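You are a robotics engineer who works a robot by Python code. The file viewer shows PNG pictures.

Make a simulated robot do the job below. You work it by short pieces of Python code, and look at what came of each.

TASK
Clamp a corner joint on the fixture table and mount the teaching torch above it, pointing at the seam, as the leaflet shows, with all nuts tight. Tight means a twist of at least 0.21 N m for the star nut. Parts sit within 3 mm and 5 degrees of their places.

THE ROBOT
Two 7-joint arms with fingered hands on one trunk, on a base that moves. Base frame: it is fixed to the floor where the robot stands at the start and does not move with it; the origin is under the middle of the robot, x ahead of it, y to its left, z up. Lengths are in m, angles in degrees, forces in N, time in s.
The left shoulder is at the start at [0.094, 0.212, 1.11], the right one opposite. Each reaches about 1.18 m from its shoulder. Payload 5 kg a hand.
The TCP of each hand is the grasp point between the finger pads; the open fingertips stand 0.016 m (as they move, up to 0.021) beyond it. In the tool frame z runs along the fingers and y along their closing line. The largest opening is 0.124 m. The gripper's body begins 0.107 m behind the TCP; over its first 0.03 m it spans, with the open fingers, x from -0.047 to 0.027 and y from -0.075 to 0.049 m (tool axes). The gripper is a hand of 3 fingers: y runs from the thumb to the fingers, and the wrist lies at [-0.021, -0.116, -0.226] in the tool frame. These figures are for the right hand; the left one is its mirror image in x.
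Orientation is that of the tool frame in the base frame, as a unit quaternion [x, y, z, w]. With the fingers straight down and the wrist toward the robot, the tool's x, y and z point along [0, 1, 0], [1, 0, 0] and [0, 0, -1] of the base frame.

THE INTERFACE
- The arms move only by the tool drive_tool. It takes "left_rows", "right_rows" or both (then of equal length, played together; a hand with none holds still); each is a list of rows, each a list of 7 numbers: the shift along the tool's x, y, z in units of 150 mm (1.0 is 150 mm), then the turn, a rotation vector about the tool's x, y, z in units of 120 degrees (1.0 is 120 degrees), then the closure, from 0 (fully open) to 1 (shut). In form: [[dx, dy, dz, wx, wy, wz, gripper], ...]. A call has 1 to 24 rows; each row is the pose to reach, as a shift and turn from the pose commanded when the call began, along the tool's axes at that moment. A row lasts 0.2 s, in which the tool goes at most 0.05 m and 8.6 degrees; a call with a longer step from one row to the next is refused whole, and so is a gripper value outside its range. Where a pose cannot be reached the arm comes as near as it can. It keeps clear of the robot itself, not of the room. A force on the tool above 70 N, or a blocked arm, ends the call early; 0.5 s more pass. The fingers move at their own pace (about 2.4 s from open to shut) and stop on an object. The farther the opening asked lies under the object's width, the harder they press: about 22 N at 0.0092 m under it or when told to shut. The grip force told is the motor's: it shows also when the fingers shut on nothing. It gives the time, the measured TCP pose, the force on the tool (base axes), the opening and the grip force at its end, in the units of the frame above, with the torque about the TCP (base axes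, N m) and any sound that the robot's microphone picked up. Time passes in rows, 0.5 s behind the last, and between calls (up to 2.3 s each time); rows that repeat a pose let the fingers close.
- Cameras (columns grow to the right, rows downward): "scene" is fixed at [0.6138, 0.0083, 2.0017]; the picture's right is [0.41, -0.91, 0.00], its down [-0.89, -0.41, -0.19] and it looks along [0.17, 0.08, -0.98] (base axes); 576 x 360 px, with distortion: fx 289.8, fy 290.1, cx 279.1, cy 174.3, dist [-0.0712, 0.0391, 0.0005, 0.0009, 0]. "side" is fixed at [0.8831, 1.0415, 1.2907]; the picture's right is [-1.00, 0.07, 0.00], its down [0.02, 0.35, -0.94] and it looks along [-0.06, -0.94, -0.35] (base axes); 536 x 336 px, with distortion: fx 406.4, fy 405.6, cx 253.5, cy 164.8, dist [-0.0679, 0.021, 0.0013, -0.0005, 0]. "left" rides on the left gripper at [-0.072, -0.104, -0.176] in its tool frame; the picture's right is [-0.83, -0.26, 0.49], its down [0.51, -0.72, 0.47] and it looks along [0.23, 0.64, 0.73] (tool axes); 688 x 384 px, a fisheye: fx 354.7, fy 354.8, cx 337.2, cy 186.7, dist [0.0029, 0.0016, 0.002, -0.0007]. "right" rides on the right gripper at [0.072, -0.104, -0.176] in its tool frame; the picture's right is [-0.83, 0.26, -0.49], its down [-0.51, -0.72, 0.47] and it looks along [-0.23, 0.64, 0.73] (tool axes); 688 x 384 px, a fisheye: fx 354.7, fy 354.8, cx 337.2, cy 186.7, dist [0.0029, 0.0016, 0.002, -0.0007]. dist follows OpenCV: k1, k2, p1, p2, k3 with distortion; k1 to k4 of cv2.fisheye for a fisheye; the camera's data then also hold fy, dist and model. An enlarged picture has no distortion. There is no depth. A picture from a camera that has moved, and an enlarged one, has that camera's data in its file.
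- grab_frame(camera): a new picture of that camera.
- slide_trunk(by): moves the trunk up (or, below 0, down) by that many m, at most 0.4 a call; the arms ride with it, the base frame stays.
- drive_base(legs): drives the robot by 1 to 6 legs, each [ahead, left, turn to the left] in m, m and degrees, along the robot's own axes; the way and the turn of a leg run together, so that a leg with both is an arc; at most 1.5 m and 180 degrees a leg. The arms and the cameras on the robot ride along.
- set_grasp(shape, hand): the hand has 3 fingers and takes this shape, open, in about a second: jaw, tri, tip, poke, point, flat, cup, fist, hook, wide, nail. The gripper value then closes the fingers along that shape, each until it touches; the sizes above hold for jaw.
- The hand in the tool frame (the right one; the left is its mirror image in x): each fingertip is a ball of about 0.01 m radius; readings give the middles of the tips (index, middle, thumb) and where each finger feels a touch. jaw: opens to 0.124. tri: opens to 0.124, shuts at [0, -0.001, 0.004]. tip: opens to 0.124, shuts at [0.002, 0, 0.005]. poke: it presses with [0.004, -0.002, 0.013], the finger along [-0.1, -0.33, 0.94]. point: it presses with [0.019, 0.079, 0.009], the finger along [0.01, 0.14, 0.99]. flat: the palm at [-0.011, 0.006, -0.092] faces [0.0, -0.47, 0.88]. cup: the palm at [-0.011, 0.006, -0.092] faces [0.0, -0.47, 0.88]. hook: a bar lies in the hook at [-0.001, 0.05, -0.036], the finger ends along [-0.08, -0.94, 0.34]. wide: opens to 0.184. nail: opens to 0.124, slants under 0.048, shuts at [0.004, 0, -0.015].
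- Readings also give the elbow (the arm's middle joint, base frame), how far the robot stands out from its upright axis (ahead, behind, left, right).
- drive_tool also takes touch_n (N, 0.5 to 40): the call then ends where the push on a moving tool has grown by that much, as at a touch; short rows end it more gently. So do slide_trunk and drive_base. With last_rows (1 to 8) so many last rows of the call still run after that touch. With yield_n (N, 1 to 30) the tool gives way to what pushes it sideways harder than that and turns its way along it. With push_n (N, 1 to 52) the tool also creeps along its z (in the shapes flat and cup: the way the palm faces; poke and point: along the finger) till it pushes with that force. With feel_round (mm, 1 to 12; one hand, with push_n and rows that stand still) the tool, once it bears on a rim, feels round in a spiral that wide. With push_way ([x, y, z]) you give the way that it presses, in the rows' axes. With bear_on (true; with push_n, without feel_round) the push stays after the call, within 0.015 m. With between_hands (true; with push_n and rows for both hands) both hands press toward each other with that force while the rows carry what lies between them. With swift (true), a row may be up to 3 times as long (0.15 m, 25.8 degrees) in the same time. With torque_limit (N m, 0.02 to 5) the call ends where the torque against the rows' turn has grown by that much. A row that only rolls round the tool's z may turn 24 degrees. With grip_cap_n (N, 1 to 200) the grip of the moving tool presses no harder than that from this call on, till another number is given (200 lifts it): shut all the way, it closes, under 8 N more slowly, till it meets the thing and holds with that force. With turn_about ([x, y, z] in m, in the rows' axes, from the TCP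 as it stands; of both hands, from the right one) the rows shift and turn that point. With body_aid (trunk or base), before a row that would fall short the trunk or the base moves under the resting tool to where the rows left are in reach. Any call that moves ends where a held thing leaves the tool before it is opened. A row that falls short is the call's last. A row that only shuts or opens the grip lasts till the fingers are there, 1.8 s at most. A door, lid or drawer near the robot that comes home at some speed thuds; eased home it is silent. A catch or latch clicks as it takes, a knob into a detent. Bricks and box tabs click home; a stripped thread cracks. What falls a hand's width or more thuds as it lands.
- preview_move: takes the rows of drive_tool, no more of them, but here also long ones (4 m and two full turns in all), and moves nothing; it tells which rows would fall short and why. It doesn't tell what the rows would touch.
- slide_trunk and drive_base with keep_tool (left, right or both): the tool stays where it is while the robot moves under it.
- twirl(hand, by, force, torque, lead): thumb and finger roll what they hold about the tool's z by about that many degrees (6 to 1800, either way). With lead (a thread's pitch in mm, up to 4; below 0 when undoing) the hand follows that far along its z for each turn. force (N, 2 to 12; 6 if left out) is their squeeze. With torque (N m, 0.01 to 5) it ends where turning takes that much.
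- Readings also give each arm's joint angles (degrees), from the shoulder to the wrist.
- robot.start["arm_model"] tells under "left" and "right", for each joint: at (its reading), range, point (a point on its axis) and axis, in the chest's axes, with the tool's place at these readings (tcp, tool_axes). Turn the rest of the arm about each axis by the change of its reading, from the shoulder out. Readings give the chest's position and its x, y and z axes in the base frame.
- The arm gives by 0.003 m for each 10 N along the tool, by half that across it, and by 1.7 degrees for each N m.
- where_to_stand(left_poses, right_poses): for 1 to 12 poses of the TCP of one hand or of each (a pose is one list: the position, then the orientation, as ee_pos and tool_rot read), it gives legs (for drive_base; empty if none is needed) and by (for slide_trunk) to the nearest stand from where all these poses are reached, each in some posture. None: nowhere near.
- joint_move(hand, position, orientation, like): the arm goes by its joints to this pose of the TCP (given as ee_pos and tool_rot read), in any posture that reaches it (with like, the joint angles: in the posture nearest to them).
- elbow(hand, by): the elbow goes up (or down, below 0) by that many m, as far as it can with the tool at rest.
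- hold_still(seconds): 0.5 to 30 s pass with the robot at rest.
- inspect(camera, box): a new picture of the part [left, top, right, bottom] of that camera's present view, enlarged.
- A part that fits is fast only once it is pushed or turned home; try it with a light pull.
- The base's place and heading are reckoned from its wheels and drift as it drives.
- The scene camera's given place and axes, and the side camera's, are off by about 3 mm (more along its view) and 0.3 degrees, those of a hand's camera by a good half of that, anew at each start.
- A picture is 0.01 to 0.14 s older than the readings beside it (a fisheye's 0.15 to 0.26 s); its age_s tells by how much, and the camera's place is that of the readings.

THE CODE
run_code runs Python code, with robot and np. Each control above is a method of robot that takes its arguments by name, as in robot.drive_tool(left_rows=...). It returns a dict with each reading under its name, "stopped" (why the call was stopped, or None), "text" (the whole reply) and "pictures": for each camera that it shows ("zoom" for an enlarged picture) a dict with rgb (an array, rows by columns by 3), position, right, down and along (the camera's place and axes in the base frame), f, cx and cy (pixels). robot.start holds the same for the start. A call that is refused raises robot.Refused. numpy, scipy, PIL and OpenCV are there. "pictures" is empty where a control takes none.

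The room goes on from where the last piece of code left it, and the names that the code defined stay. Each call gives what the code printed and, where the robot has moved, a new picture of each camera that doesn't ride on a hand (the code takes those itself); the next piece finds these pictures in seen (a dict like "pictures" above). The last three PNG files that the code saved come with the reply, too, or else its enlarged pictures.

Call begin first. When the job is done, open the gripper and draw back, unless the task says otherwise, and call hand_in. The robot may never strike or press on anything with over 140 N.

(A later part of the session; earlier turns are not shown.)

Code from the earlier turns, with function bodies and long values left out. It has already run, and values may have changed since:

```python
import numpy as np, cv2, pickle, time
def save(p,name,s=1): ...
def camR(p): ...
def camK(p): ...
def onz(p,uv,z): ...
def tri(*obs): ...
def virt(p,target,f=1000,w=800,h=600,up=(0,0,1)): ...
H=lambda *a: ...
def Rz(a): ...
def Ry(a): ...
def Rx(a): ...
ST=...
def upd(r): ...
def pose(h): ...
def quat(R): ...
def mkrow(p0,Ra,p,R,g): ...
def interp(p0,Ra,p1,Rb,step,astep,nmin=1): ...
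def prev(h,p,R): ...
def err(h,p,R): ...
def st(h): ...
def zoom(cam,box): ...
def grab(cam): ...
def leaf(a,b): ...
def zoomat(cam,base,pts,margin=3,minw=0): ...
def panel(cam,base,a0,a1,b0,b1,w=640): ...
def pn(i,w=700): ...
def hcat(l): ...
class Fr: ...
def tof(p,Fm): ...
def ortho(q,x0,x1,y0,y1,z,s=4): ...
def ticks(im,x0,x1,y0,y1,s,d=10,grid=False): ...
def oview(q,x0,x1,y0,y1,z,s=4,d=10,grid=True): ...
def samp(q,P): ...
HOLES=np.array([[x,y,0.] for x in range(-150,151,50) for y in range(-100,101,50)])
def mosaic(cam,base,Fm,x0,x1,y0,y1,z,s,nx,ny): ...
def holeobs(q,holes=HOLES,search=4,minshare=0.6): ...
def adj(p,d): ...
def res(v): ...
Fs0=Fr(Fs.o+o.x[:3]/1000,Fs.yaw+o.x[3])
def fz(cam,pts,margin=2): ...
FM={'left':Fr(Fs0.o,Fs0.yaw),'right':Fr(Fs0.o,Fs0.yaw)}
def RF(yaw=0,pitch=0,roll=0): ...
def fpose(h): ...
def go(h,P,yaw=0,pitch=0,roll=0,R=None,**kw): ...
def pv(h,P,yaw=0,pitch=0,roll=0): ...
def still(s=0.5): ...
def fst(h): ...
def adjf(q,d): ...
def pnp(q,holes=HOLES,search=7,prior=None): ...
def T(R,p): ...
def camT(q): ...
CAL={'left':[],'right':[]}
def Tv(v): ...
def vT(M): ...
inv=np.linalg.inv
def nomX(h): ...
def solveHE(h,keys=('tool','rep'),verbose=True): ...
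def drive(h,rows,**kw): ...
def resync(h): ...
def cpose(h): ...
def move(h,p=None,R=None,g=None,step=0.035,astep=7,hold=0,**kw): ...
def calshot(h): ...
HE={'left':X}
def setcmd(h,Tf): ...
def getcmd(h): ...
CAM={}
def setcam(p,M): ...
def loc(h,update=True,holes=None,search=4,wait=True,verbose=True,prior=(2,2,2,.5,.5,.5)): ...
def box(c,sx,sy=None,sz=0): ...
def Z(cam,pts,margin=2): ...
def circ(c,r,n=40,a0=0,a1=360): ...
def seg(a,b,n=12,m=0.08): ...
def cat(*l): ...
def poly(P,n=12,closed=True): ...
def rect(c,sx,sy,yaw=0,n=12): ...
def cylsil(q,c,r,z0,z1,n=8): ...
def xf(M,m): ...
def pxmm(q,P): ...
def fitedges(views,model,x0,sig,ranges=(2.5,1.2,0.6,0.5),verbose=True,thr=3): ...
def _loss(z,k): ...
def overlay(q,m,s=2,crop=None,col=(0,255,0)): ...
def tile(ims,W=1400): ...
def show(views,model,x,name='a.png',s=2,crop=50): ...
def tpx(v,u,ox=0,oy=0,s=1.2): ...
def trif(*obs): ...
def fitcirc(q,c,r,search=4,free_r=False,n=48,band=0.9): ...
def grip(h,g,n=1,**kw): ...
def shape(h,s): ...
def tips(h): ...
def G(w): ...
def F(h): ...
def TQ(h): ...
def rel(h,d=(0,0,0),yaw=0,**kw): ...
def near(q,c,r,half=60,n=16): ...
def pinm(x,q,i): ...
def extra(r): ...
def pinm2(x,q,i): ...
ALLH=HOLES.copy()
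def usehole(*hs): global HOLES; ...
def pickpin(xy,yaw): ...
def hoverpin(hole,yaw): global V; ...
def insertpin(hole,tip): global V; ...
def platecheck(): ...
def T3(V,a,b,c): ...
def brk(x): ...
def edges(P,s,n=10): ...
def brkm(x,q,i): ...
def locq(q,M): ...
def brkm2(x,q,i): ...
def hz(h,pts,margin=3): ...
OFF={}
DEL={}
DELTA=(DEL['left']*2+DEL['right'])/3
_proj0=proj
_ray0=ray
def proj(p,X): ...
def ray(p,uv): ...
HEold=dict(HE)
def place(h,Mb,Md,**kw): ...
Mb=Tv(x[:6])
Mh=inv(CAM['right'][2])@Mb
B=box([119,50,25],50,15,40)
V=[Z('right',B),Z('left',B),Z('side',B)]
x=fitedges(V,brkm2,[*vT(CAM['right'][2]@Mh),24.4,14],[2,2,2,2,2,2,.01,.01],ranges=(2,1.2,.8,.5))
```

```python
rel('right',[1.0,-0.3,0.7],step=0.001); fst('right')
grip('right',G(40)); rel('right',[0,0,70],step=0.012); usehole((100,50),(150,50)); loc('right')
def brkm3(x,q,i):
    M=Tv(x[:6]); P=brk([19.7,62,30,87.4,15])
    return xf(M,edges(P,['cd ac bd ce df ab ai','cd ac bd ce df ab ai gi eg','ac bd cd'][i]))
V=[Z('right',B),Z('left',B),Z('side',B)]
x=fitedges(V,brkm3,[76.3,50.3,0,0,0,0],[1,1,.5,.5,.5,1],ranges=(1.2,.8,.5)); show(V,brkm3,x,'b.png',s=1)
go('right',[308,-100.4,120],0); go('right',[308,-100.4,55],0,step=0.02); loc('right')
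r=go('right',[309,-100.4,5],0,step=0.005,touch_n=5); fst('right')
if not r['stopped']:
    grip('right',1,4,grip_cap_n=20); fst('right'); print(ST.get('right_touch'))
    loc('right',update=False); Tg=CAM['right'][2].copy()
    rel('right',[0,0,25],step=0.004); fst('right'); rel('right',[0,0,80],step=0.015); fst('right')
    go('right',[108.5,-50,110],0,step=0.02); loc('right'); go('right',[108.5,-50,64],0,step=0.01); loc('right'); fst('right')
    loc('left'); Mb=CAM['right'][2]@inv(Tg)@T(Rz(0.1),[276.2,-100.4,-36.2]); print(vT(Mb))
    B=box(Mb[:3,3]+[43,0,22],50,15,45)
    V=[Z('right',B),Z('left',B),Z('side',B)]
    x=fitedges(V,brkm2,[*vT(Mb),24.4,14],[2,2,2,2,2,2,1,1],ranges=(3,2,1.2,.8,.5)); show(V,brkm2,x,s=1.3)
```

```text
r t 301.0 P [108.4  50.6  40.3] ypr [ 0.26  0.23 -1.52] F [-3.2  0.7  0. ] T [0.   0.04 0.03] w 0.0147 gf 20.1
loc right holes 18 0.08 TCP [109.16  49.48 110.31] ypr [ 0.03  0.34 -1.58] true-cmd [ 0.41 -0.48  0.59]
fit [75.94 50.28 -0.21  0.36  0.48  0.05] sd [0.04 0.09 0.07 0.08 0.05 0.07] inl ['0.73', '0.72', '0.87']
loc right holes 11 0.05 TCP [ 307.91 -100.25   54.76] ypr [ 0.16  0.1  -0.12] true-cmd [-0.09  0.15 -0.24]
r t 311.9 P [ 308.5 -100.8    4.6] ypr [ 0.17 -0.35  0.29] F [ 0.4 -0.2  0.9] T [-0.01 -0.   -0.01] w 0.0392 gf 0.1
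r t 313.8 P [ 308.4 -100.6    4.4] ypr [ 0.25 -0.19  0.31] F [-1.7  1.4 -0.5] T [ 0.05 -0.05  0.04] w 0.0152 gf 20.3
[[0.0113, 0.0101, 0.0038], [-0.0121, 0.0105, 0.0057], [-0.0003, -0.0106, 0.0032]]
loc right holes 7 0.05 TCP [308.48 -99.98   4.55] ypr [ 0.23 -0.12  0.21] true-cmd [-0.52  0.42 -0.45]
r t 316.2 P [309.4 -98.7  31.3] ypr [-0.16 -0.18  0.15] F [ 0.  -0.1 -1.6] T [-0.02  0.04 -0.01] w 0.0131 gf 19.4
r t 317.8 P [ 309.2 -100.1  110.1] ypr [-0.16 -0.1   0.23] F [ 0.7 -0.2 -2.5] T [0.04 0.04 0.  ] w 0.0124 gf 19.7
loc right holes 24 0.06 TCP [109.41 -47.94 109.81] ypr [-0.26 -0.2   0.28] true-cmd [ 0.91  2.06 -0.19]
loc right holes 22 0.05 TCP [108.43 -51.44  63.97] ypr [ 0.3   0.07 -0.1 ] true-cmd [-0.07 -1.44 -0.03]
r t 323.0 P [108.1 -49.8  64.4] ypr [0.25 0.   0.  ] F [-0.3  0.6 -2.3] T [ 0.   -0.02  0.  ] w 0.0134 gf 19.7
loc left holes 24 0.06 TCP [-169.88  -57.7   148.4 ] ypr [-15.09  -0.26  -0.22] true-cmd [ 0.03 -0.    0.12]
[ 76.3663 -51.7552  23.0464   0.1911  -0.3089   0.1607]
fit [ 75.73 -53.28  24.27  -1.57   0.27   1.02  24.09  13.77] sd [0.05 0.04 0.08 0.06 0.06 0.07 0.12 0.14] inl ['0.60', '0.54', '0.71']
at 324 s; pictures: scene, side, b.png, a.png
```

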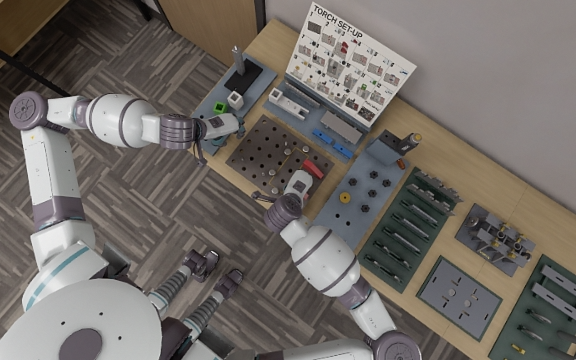

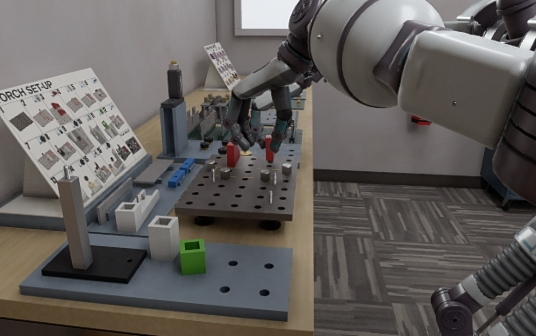

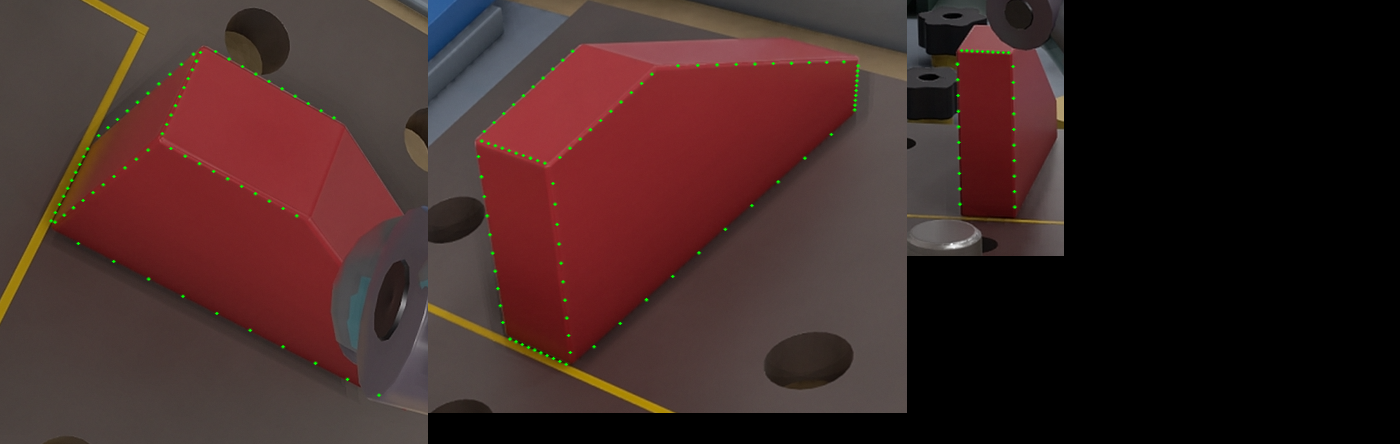

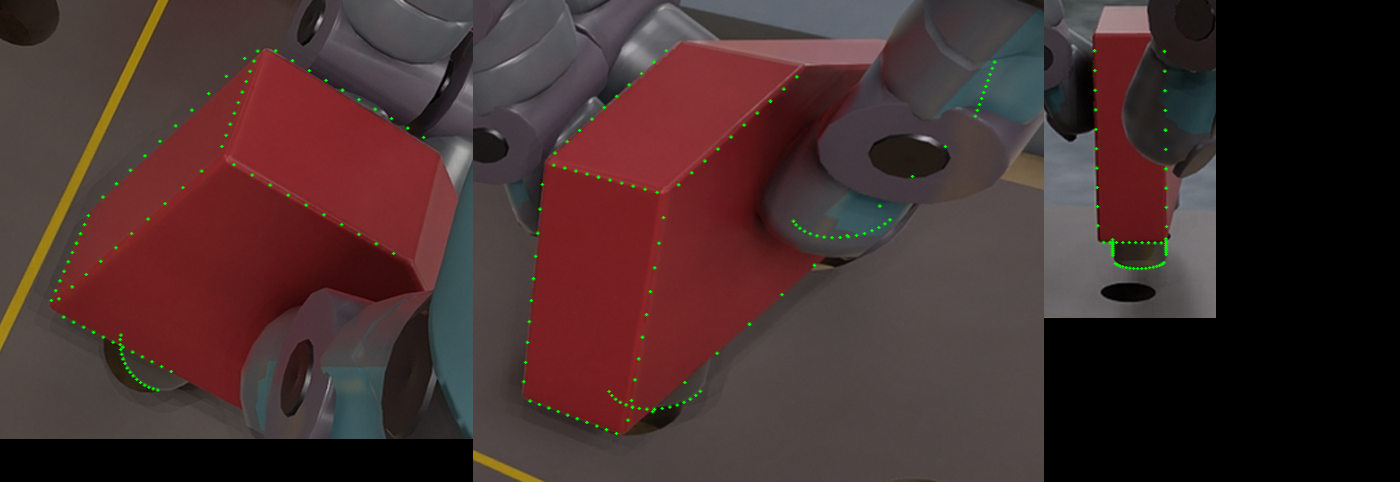

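```python
Mb=Tv(x[:6]); Mh=inv(CAM['right'][2])@Mb
place('right',Mb,Tv([75.8,-50,17.5,0,0,0]),step=0.003,astep=0.5); loc('right'); Mb=CAM['right'][2]@Mh; print(vT(Mb))
B=box(Mb[:3,3]+[43,0,22],50,15,45); V=[Z('right',B),Z('left',B),Z('side',B)]
x=fitedges(V,brkm2,[*vT(Mb),24.2,14],[2,2,2,2,2,2,.2,.2],ranges=(1.5,1.2,.8,.5)); show(V,brkm2,x,s=1.3)
Mb=Tv(x[:6]); Mh=inv(CAM['right'][2])@Mb
if np.hypot(x[0]-75.8,x[1]+50)<1.5:
    place('right',Mb,Tv([75.8,-50,16,0,0,0]),step=0.003,astep=0.5)
    r=rel('right',[0,0,-17.5],step=0.002,touch_n=5); fst('right'); loc('right',update=False); print(vT(CAM['right'][2]@Mh))
```

```text
loc right holes 22 0.05 TCP [108.05 -49.17  58.31] ypr [-0.74  1.47 -0.28] true-cmd [-0.27  0.67  0.92]
[ 75.4672 -49.444   18.4725  -0.1716   0.0892  -0.0175]
fit [ 75.15 -49.88  18.98   0.57   0.32   0.43  24.11  13.48] sd [0.05 0.05 0.08 0.06 0.06 0.07 0.12 0.1 ] inl ['0.59', '0.59', '0.76']
STOP stopped in row 9 (right hand): the force on the tool changed by as much as was asked; the commanded pose now lies on the row's line, as far along as the tool got
r t 328.6 P [109.  -50.4  41.7] ypr [-1.21  1.04 -0.54] F [-0.3 -0.7 -2.2] T [-0.04  0.03  0.01] w 0.0132 gf 20.3
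loc right holes 21 0.07 TCP [108.19 -49.07  40.69] ypr [-1.21  1.04 -0.6 ] true-cmd [-0.79  1.29 -1.05]
[ 75.4886 -49.8113   1.1883   0.1367   0.0006  -0.0444]
at 329 s; pictures: scene, side, a.png
```

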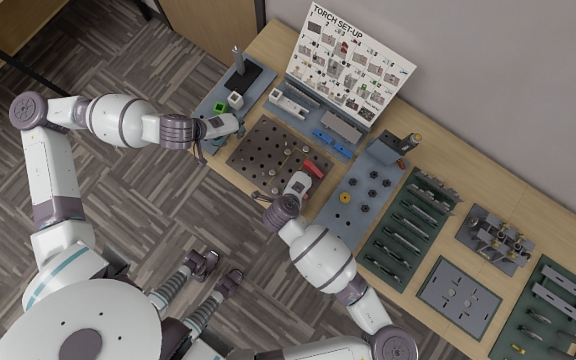

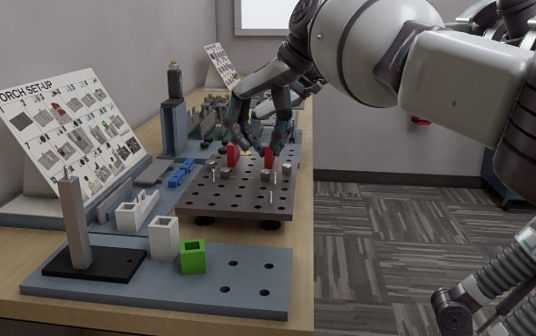

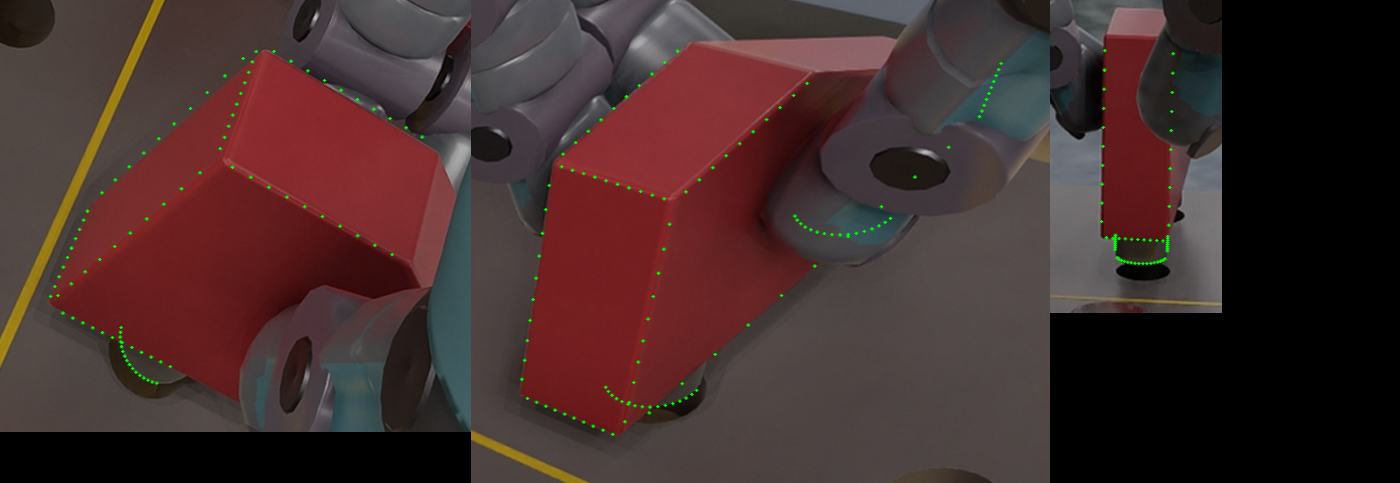

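```python
drive('right',[[0,0,0,0,0,0,1]]*6,push_n=7); loc('right',update=False); fst('right'); print(vT(CAM['right'][2]@Mh))
grip('right',G(40)); resync('right'); rel('right',[0,0,75],step=0.012); usehole((100,-50),(150,-50)); loc('right')
B=box([119,-50,25],50,15,40); V=[Z('right',B),Z('left',B),Z('side',B)]
x=fitedges(V,brkm3,[76,-50,0,0,0,0],[1,1,.5,.5,.5,1],ranges=(1.2,.8,.5))
go('right',[190,60,140],0); loc('right'); go('left',[-150,30,130],0); loc('left')
B=box([115,240,-30],110,70,15); VP=[Z('right',B),Z('left',B),Z('side',B),Z('scene',B)]
save(tile([overlay(v,None,1) for v in VP]),'a.png')
```

```text
loc right holes 21 0.06 TCP [108.51 -48.99  40.27] ypr [-1.2   1.2  -0.62] true-cmd [-0.83  1.19 -0.98]
r t 330.9 P [109.3 -50.2  41.2] ypr [-1.05  1.2  -0.52] F [ 0.4 -0.   5.4] T [-0.05  0.02  0.03] w 0.0139 gf 20.4
[ 75.8247 -49.6298   0.7545   0.2911  -0.0173  -0.0361]
WARN cmd-meas [-1.7 -1.   5. ]
loc right holes 24 0.08 TCP [108.01 -49.27 112.1 ] ypr [-1.23  1.12 -0.58] true-cmd [-1.43  0.89 -4.55]
fit [ 75.87 -49.3   -0.09   0.12   0.33  -0.42] sd [0.04 0.06 0.06 0.06 0.05 0.04] inl ['0.80', '0.81', '0.80']
loc right holes 15 0.06 TCP [189.34  60.56 140.1 ] ypr [-0.19 -0.18 -0.04] true-cmd [-0.66  0.56  0.1 ]
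loc left holes 20 0.07 TCP [-149.42   29.61  129.35] ypr [0.07 0.04 0.07] true-cmd [ 0.58 -0.39 -0.65]
at 339 s; pictures: scene, side, a.png
```

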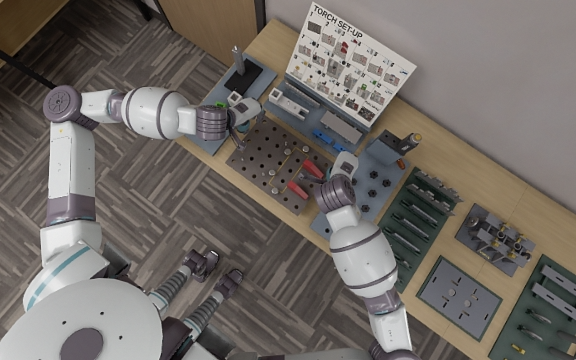

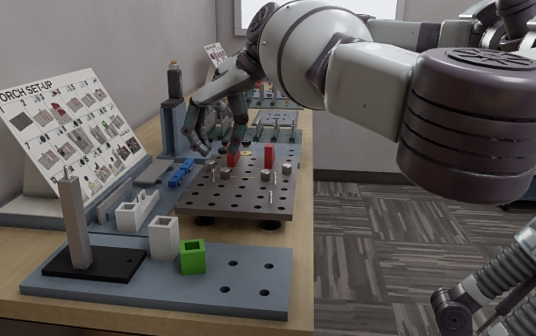

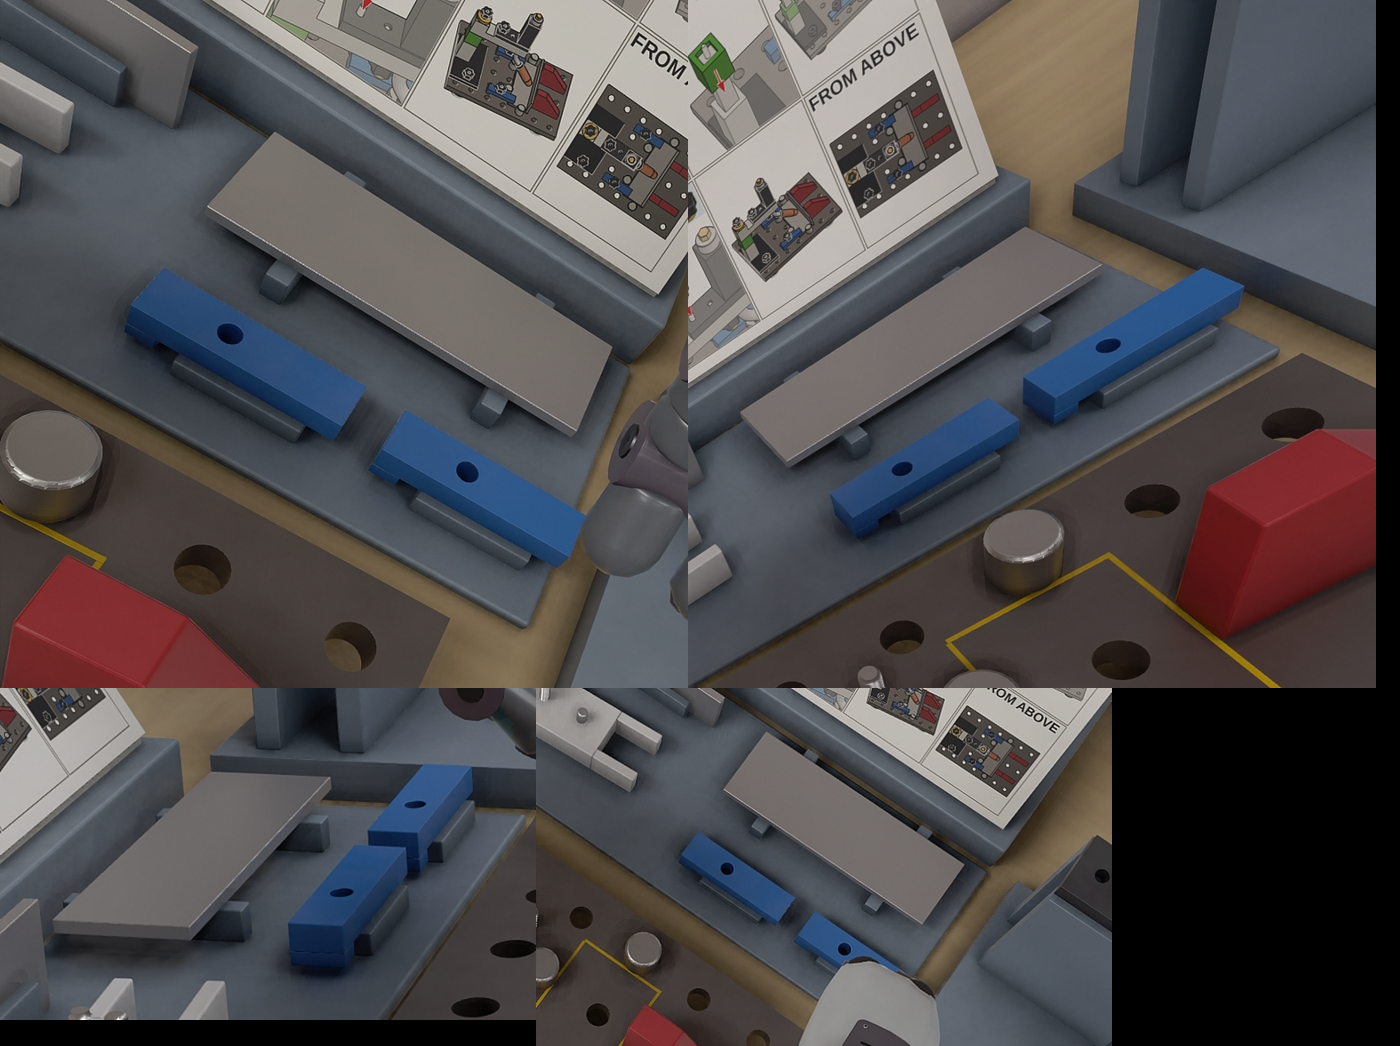

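```python
def T4(V,*us,offs=((0,0),(688,0),(0,688),(536,688))):
    return trif(*[(v,(u[0]-o[0],u[1]-o[1])) for v,u,o in zip(V,us,offs) if u is not None])
for n,*us in [('flat FL',(274,131),(740,416),(55,921),(762,733)),('flat NL',(207,207),(789,461),(191,925),(723,789)),('flat NR',(575,428),(1102,264),(331,777),(922,922)),('flat FR',(612,347),(1028,227),(210,772),(964,864)),
 ('c1 hole',(230,334),(902,468),(341,893),(727,868)),('c2 hole',(467,472),(1107,345),(414,804),(844,949)),('c1 FL',(164,268),(831,496),(289,923),None),('c1 NR',(346,421),(1019,421),(407,847),None),
 ('stand corner',(661,337),(1030,181),(180,740),(1001,856)),('leaflet corner',(657,296),(997,180),(144,735),(1004,827)),('tray corner',(527,623),(1279,348),(525,815),None),('tstand',None,(1073,183),(210,755),None)]:
    print(n,T4(VP,*us))
B=box([-110,260,-20],100,55,28); VA=[Z('right',B),Z('left',B),Z('side',B),Z('scene',B)]
save(tile([overlay(v,None,1) for v in VA]),'a.png')
```

```text
flat FL (array([ 22.2546, 302.9285, -30.6337]), [1.73, 0.93, 0.28, 1.12])
flat NL (array([ 23.82  , 248.4718, -30.0787]), [0.11, 0.47, 0.21, 0.44])
flat NR (array([196.1507, 249.3158, -29.9868]), [0.5, 0.33, 0.79, 0.78])
flat FR (array([197.2313, 304.7123, -30.9473]), [0.16, 0.87, 0.36, 0.4])
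c1 hole (array([ 60.2032, 200.2381, -28.5944]), [0.25, 0.26, 0.15, 0.14])
c2 hole (array([162.0571, 200.106 , -28.4152]), [0.34, 0.47, 0.22, 0.3])
c1 FL (array([ 27.2893, 210.2127, -28.7714]), [0.61, 0.9, 0.34])
c1 NR (array([112.0958, 189.477 , -28.2562]), [2.01, 1.3, 0.96])
stand corner (array([214.7842, 323.7374, -23.3909]), [2.35, 2.08, 1.52, 1.27])
leaflet corner (array([204.4766, 338.1242, -18.0019]), [0.5, 1.18, 0.93, 1.19])
tray corner (array([213.6756, 165.7967, -50.6059]), [0.39, 0.07, 0.44])
tstand (array([233.9514, 319.2548, -35.9144]), [0.25, 0.25])
at 339 s; pictures: a.png
```

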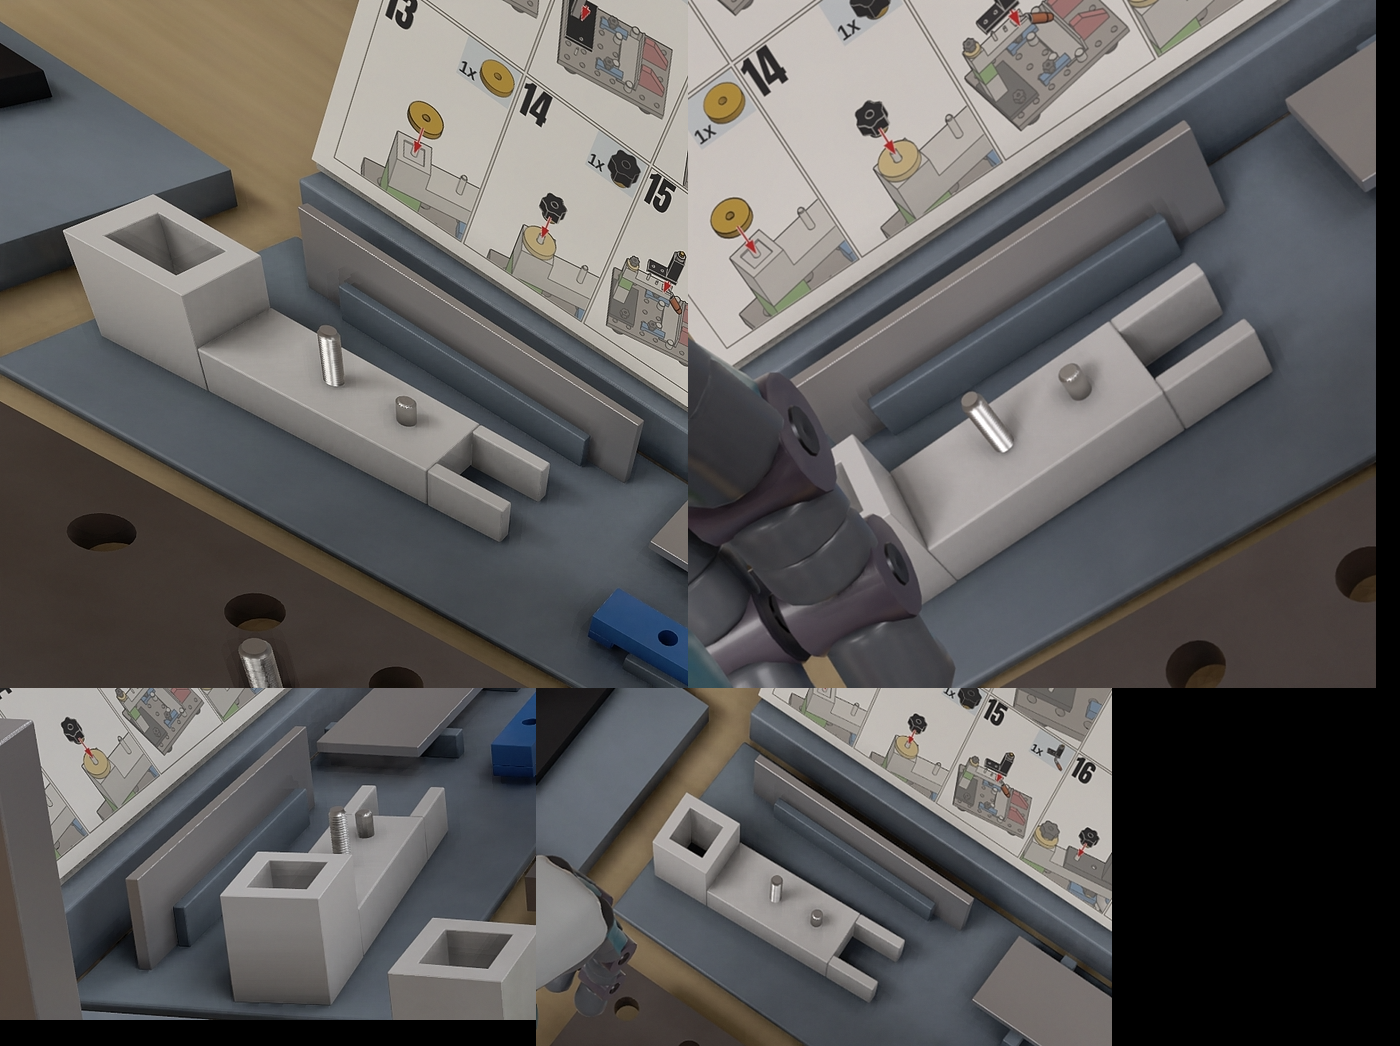

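```python
for n,*us in [('up L top near',(300,208),None,(138,879),(756,761)),('up R top near',(638,425),(1190,127),(305,728),(971,904)),('up R bot near',(627,479),(1223,209),(315,808),(964,927)),('up L bot near',(305,285),None,(151,967),(755,790)),('rail L top',(341,289),(870,405),(186,908),(775,806)),
  ('arm NL top',(64,230),None,(319,899),(653,841)),('arm NR top',(183,294),None,(352,853),(707,876)),('arm FR top',(260,255),None,(256,852),(740,826)),('arm FL top',(156,194),None,(220,896),(688,793)),('stud',(328,331),(972,400),(337,810),(776,880)),('dowel',(406,403),(1071,372),(365,813),(817,914)),('fork near tip',(503,511),(1253,329),(444,788),(873,990)),('stand L',(301,178),None,None,(751,714))]:
    print(n,T4(VA,*us))
def boxpts(L,W,Hh): # origin at centre of the top face
    P={}
    for k,(a,b) in zip('abcd',[(-1,-1),(1,-1),(1,1),(-1,1)]): P[k]=[a*L/2,b*W/2,0]; P[k.upper()]=[a*L/2,b*W/2,-Hh]
    return P
def boxvis(ql,L,W,Hh,n=12):
    P=boxpts(L,W,Hh); c=ql['position']; s={'ab','bc','cd','da'}
    if c[1]<-W/2: s|={'AB','aA','bB'}
    if c[1]>W/2: s|={'CD','cC','dD'}
    if c[0]<-L/2: s|={'DA','aA','dD'}
    if c[0]>L/2: s|={'BC','bB','cC'}
    return cat(*[seg(P[e[0]],P[e[1]],max(2,min(n*2,int(np.linalg.norm(np.subtract(P[e[0]],P[e[1]]))/4)))) for e in sorted(s)])
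def boxm(x,q,i):
    M=Tv(x[:6]); return xf(M,boxvis(locq(q,M),*x[6:9]))
FLAT=fitedges(VP,boxm,[110,276.3,-30.2,0,0,0.4,174,56,5],[1,1,1,.1,.1,1,1,1,1],ranges=(1.5,1,.6,.5)); show(VP,boxm,FLAT,s=1.3)
```

```text
up L top near (array([-185.6089,  292.5373,   -6.7694]), [0.12, 0.09, 0.15])
up R top near (array([-12.7753, 293.2009,  -7.081 ]), [0.69, 0.53, 0.49, 1.06])
up R bot near (array([-12.9497, 294.8887, -50.5226]), [1.23, 0.9, 2.74, 1.74])
up L bot near (array([-186.5604,  292.2481,  -48.8111]), [1.41, 0.09, 1.39])
rail L top (array([-163.6032,  285.2493,  -30.8147]), [0.6, 2.01, 0.54, 1.18])
arm NL top (array([-204.841 ,  203.1382,   -0.3497]), [0.28, 0.49, 0.28])
arm NR top (array([-162.383 ,  205.28  ,    0.1433]), [0.91, 0.57, 1.22])
arm FR top (array([-165.8858,  246.9422,   -0.5695]), [0.69, 0.85, 1.31])
arm FL top (array([-206.9255,  244.8241,   -0.55  ]), [0.68, 0.38, 0.49])
stud (array([-123.1372,  228.7136,    1.0715]), [0.28, 0.13, 0.17, 0.35])
dowel (array([-90.9578, 230.7663, -15.1144]), [0.15, 0.1, 0.43, 0.48])
fork near tip (array([-33.1952, 214.3031, -26.7897]), [0.07, 0.88, 0.39, 0.72])
stand L (array([-212.1805,  324.5371,  -19.704 ]), [0.25, 0.25])
Traceback (most recent call last):
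  File "code49", line 18, in <module>
    FLAT=fitedges(VP,boxm,[110,276.3,-30.2,0,0,0.4,174,56,5],[1,1,1,.1,.1,1,1,1,1],ranges=(1.5,1,.6,.5)); show(VP,boxm,FLAT,s=1.3)
ValueError: operands could not be broadcast together with shapes (102,2) (104,2)
at 339 s; pictures: none, as the robot has not moved
```

```python
def boxvis(c,L,W,Hh,nl=24,nw=10,nh=2):
    P=boxpts(L,W,Hh); s={'ab','bc','cd','da'}
    if c[1]<0: s|={'AB','aA','bB'}
    else: s|={'CD','cC','dD'}
    if c[0]<-100: s|={'DA','aA','dD'}
    if c[0]>100: s|={'BC','bB','cC'}
    N=lambda e: nh if e[0]==e[1].lower() and e[0]!=e[1] else (nl if e.lower() in('ab','cd') else nw)
    return cat(*[seg(P[e[0]],P[e[1]],N(e)) for e in sorted(s)])
def mkbox(M0,dims=None,**kw):
    def m(x,q,i): return xf(Tv(x[:6]),boxvis(locq(q,M0)['position'],*(x[6:9] if dims is None else dims),**kw))
    return m
x0=[110,276.3,-30.2,0,0,0.4,174,56,5]; m=mkbox(Tv(x0[:6]))
FLAT=fitedges(VP,m,x0,[1,1,1,.1,.1,1,1,1,1],ranges=(1.5,1,.6,.5)); show(VP,m,FLAT,s=1.3)
x0=[-99.4,295.3,-6.9,0,0,0.2,174,5,43]; m=mkbox(Tv(x0[:6]),nw=2,nh=8)
UPR=fitedges(VA,m,x0,[1,1,1,1,.1,1,1,1,1],ranges=(1.5,1,.6,.5)); show(VA,m,UPR,'b.png',s=1.3)
```

```text
fit [110.01 276.91 -30.38   0.03  -0.04  -0.01 173.75  55.96   5.3 ] sd [0.05 0.05 0.05 0.08 0.03 0.04 0.09 0.09 0.06] inl ['0.96', '0.94', '0.99', '0.93']
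fit [-100.    294.82   -6.19    1.55   -0.      0.02  173.42    6.     43.57] sd [0.07 0.07 0.08 0.21 0.05 0.05 0.14 0.06 0.22] inl ['0.82', '0.71', '0.75', '0.96']
at 339 s; pictures: a.png, b.png
```

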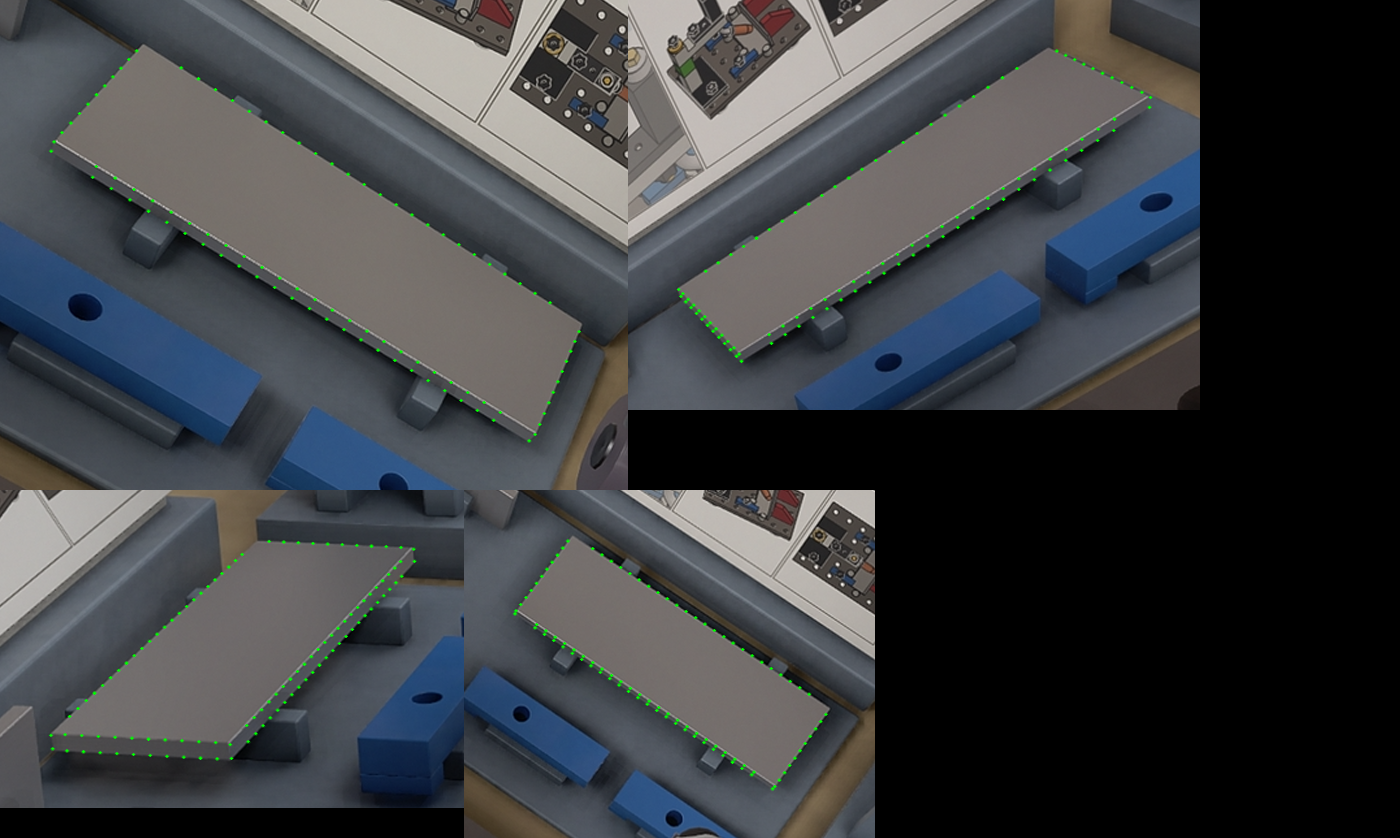

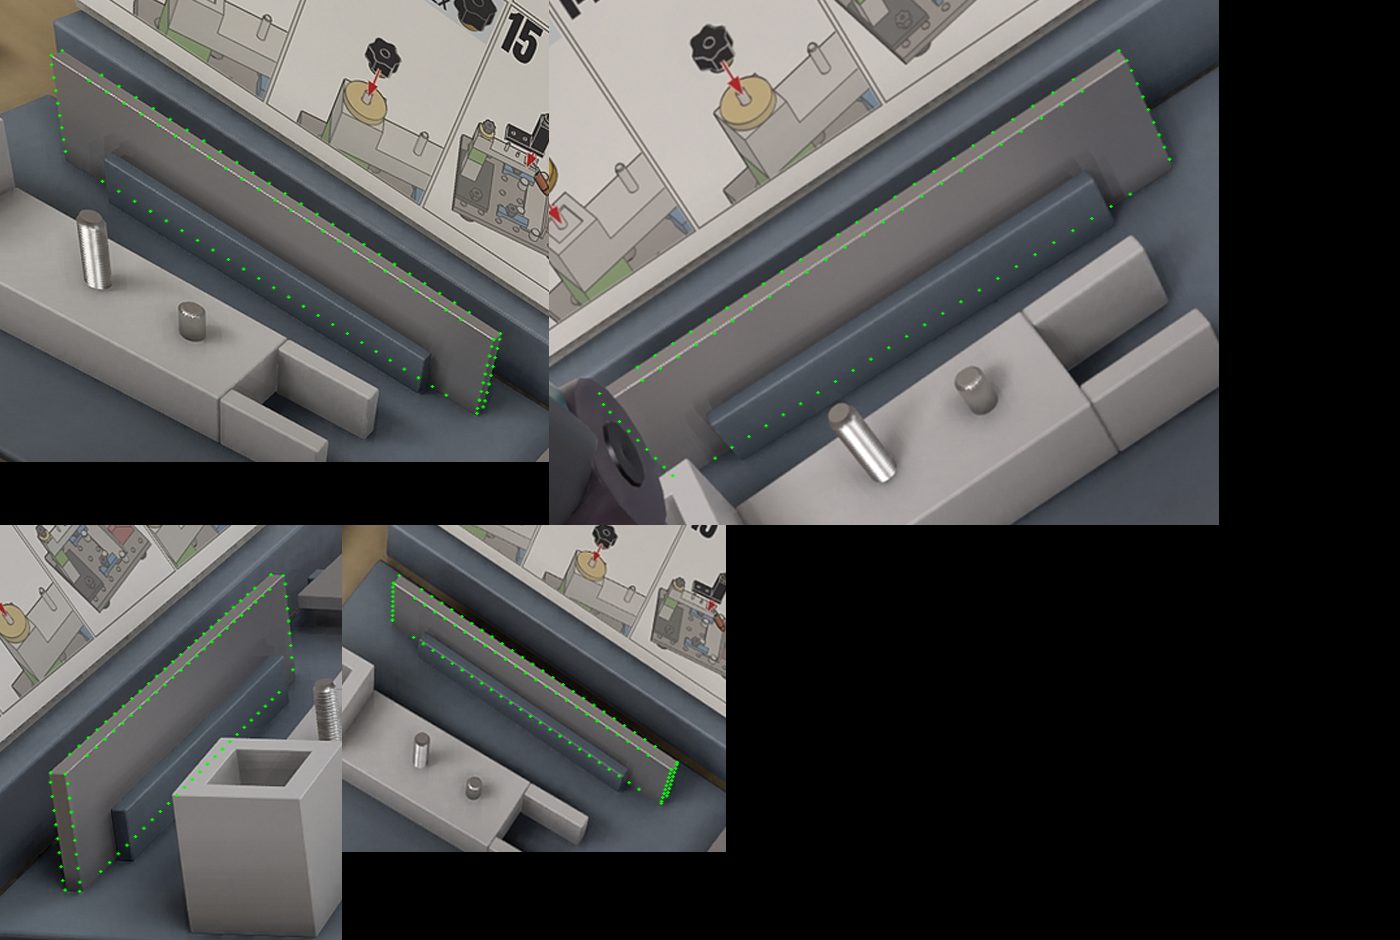

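```python
go('right',[250,0,170],0)
go('left',[-200,-20,130],0); go('left',[-290,-60,70],0); loc('left')
def profile(h,xp=0):
    Tt=getcmd(h); P=Tt[:3,3]; q=Z('side',box(P+[0,0,55],15,100,85))
    s=4; ys=np.arange(-100*s,100*s)/s; zs=np.arange(-130*s,25*s)/s; A,B_=np.meshgrid(ys,zs)
    W=np.c_[np.full(A.size,xp),A.ravel(),B_.ravel()]@Tt[:3,:3].T+P
    m=proj(q,W).reshape(len(zs),len(ys),2).astype(np.float32); im=cv2.remap(np.asarray(q['rgb']).astype(np.uint8),m[...,0],m[...,1],cv2.INTER_CUBIC)
    im=np.clip(im*1.6,0,255).astype(np.uint8)
    for y in range(-100,100,10):
        cv2.putText(im,str(y),(int((y+100)*s)-10,12),0,0.4,(255,255,0),1)
        for z in range(-130,25,10): cv2.circle(im,(int((y+100)*s),int((z+130)*s)),1,(0,255,0),-1)
    for z in range(-120,25,10): cv2.putText(im,str(z),(2,int((z+130)*s)+4),0,0.4,(255,255,0),1)
    return im
grip('left',G(62)); still(); print(tips('left')); save(profile('left'),'a.png',1.5)
grip('left',G(16)); still(); print(tips('left')); save(profile('left'),'b.png',1.5)
```

```text
loc left holes 18 0.06 TCP [-289.53  -59.61   70.28] ypr [0.02 0.03 0.03] true-cmd [0.47 0.39 0.28]
[[-12.4, 39.5, 4.5], [12.3, 40.6, 5.0], [0.2, -42.0, 3.7]]
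[[-13.0, 16.8, 5.4], [12.3, 17.5, 4.6], [-0.7, -18.9, 4.8]]
at 347 s; pictures: scene, side, a.png, b.png
```

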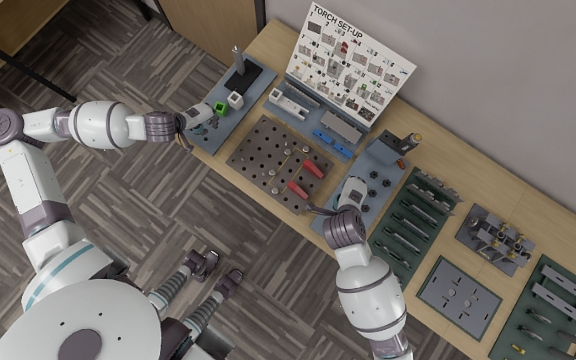

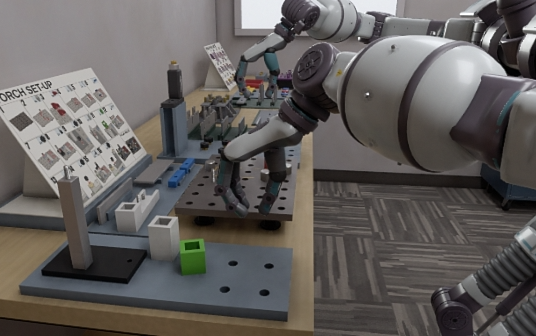

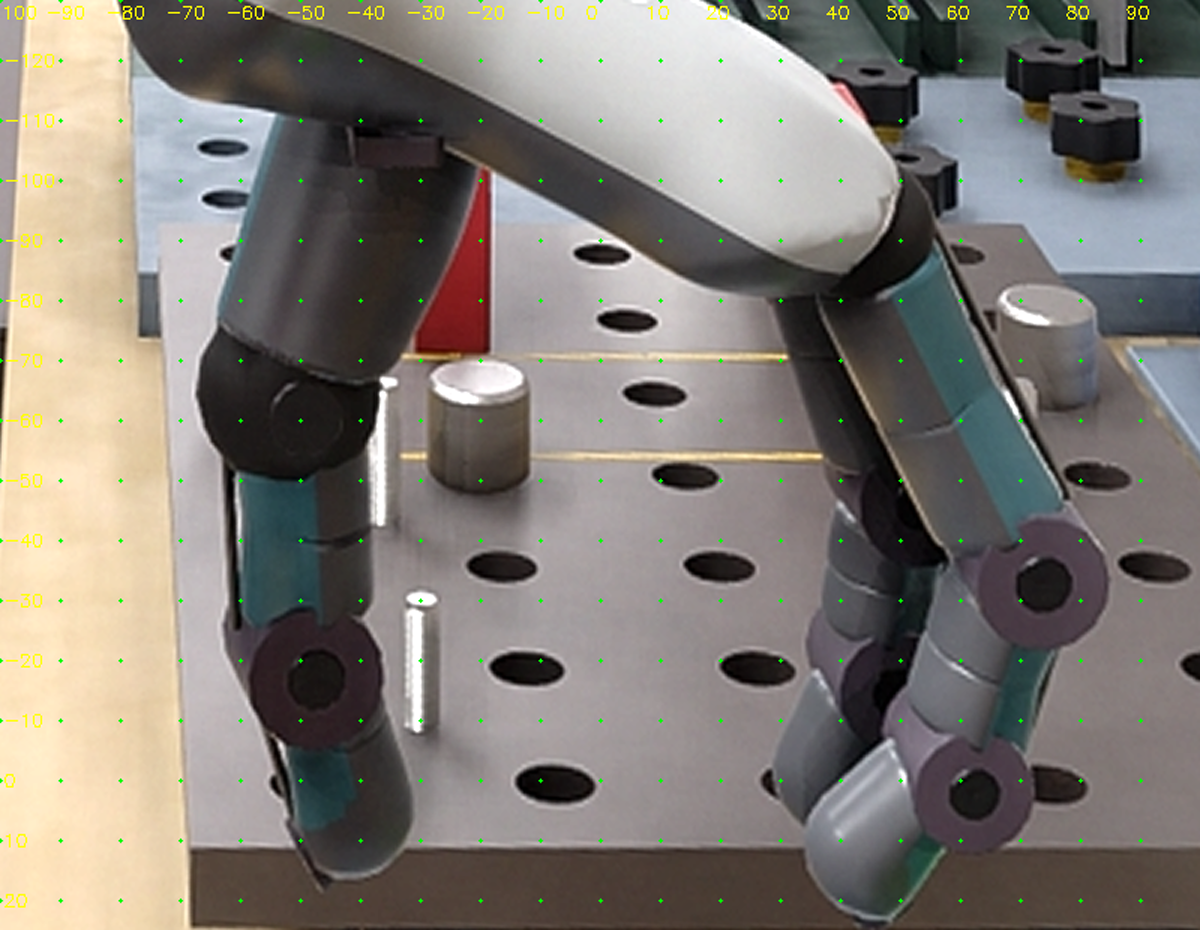

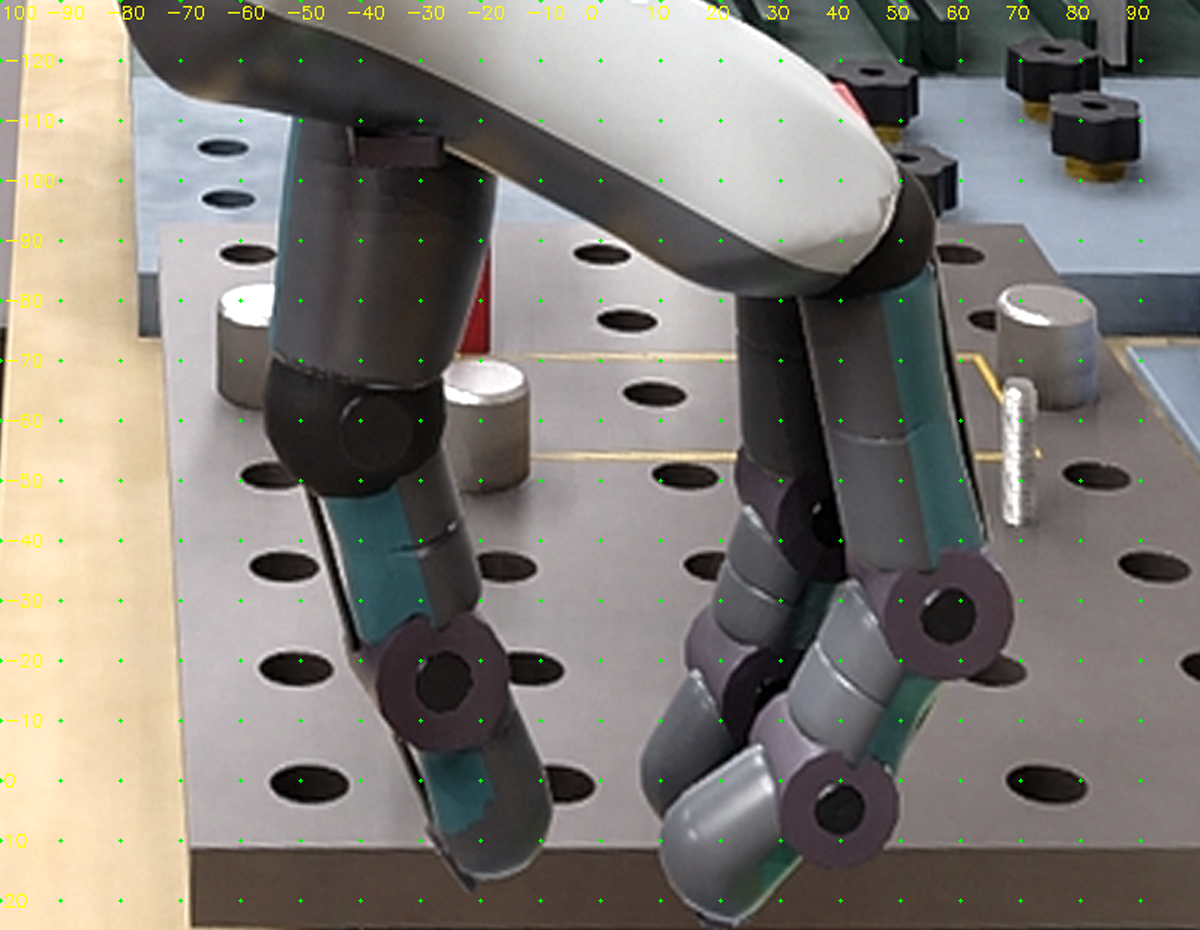

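```python
for n,*us in [('rail1 near top L',(269,278),(849,441),(235,912),(753,822)),('rail1 near top R',(289,288),(867,432),(250,903),(765,829)),('rail2 near top L',(473,403),(1035,329),(324,821),(866,902))]:
    print(n,T4(VP,*us))
def clampm(x,q,i):
    M=T(Rz(x[3]),x[:3]); return xf(M,cat(circ([0,0,0],x[7],20),poly([[-x[4],-x[6]/2,0],[x[5],-x[6]/2,0],[x[5],x[6]/2,0],[-x[4],x[6]/2,0]],10)))
CL=[fitedges(VP,clampm,[cx,200.1,-28.4,0,33,52,22,4.6],[1,1,1,1,1,1,1,.5],ranges=(1.5,1,.6,.5)) for cx in(60.2,162)]
save(tile([overlay(v,cat(clampm(CL[0],v,0),clampm(CL[1],v,0)),1.5,50) for v in VP]),'a.png')
print(pv('right',[110,280,-27],0)); print(pv('right',[40,0,15],90)); print(pv('right',[-100,295,-12],0)); print(pv('left',[-100,295,-12],0)); print(pv('left',[73,0,40],-90))
go('left',[-200,-20,130],0,g=G(40)); go('left',[-150,30,130],0); loc('left')
grip('right',G(14)); go('right',[110,150,110],0); loc('right'); go('right',[110,280,25],0,step=0.02); q=loc('right'); save(q,'b.png',2); print(ST['right_joint angles'])
```

```text
rail1 near top L (array([ 55.9673, 242.9751, -37.9764]), [2.52, 0.92, 0.59, 1.41])
rail1 near top R (array([ 65.5508, 241.8728, -37.2101]), [1.24, 0.28, 1.53, 2.42])
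rail2 near top L (array([154.4992, 238.9739, -35.1002]), [2.74, 1.1, 0.48, 2.06])
fit [ 60.05 200.   -28.32   0.01  32.93  52.1   22.02   4.56] sd [0.06 0.04 0.04 0.09 0.07 0.09 0.08 0.04] inl ['1.00', '0.93', '1.00', '1.00']
fit [162.   199.98 -28.31  -0.    33.08  51.8   22.05   4.54] sd [0.07 0.05 0.05 0.1  0.09 0.09 0.08 0.04] inl ['0.95', '1.00', '1.00', '0.73']
every row is in reach
right fingertips at the last pose, as now bent (base frame): [[1.127, -0.045, 0.874], [1.122, -0.069, 0.874], [1.065, -0.045, 0.876]]
every row is in reach
right fingertips at the last pose, as now bent (base frame): [[0.829, 0.104, 0.916], [0.852, 0.1, 0.916], [0.828, 0.042, 0.918]]
every row is in reach
right fingertips at the last pose, as now bent (base frame): [[1.183, 0.157, 0.889], [1.178, 0.134, 0.889], [1.121, 0.158, 0.891]]
every row is in reach
left fingertips at the last pose, as now bent (base frame): [[1.166, 0.139, 0.889], [1.171, 0.163, 0.889], [1.134, 0.158, 0.89]]
every row is in reach
left fingertips at the last pose, as now bent (base frame): [[0.813, 0.028, 0.942], [0.838, 0.024, 0.942], [0.833, 0.061, 0.943]]
loc left holes 20 0.06 TCP [-151.     29.67  130.87] ypr [0.04 0.04 0.07] true-cmd [-1.   -0.33  0.87]
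loc right holes 7 0.05 TCP [109.08 150.22 108.18] ypr [0.32 0.09 0.09] true-cmd [-0.92  0.22 -1.82]
loc right holes 0 9 TCP [110. 280.  25.] ypr [ 0.  0. -0.] true-cmd [0. 0. 0.]
[112.8, 28.3, -89.5, 71.0, 58.1, -60.8, 51.1]
at 358 s; pictures: scene, side, a.png, b.png
```

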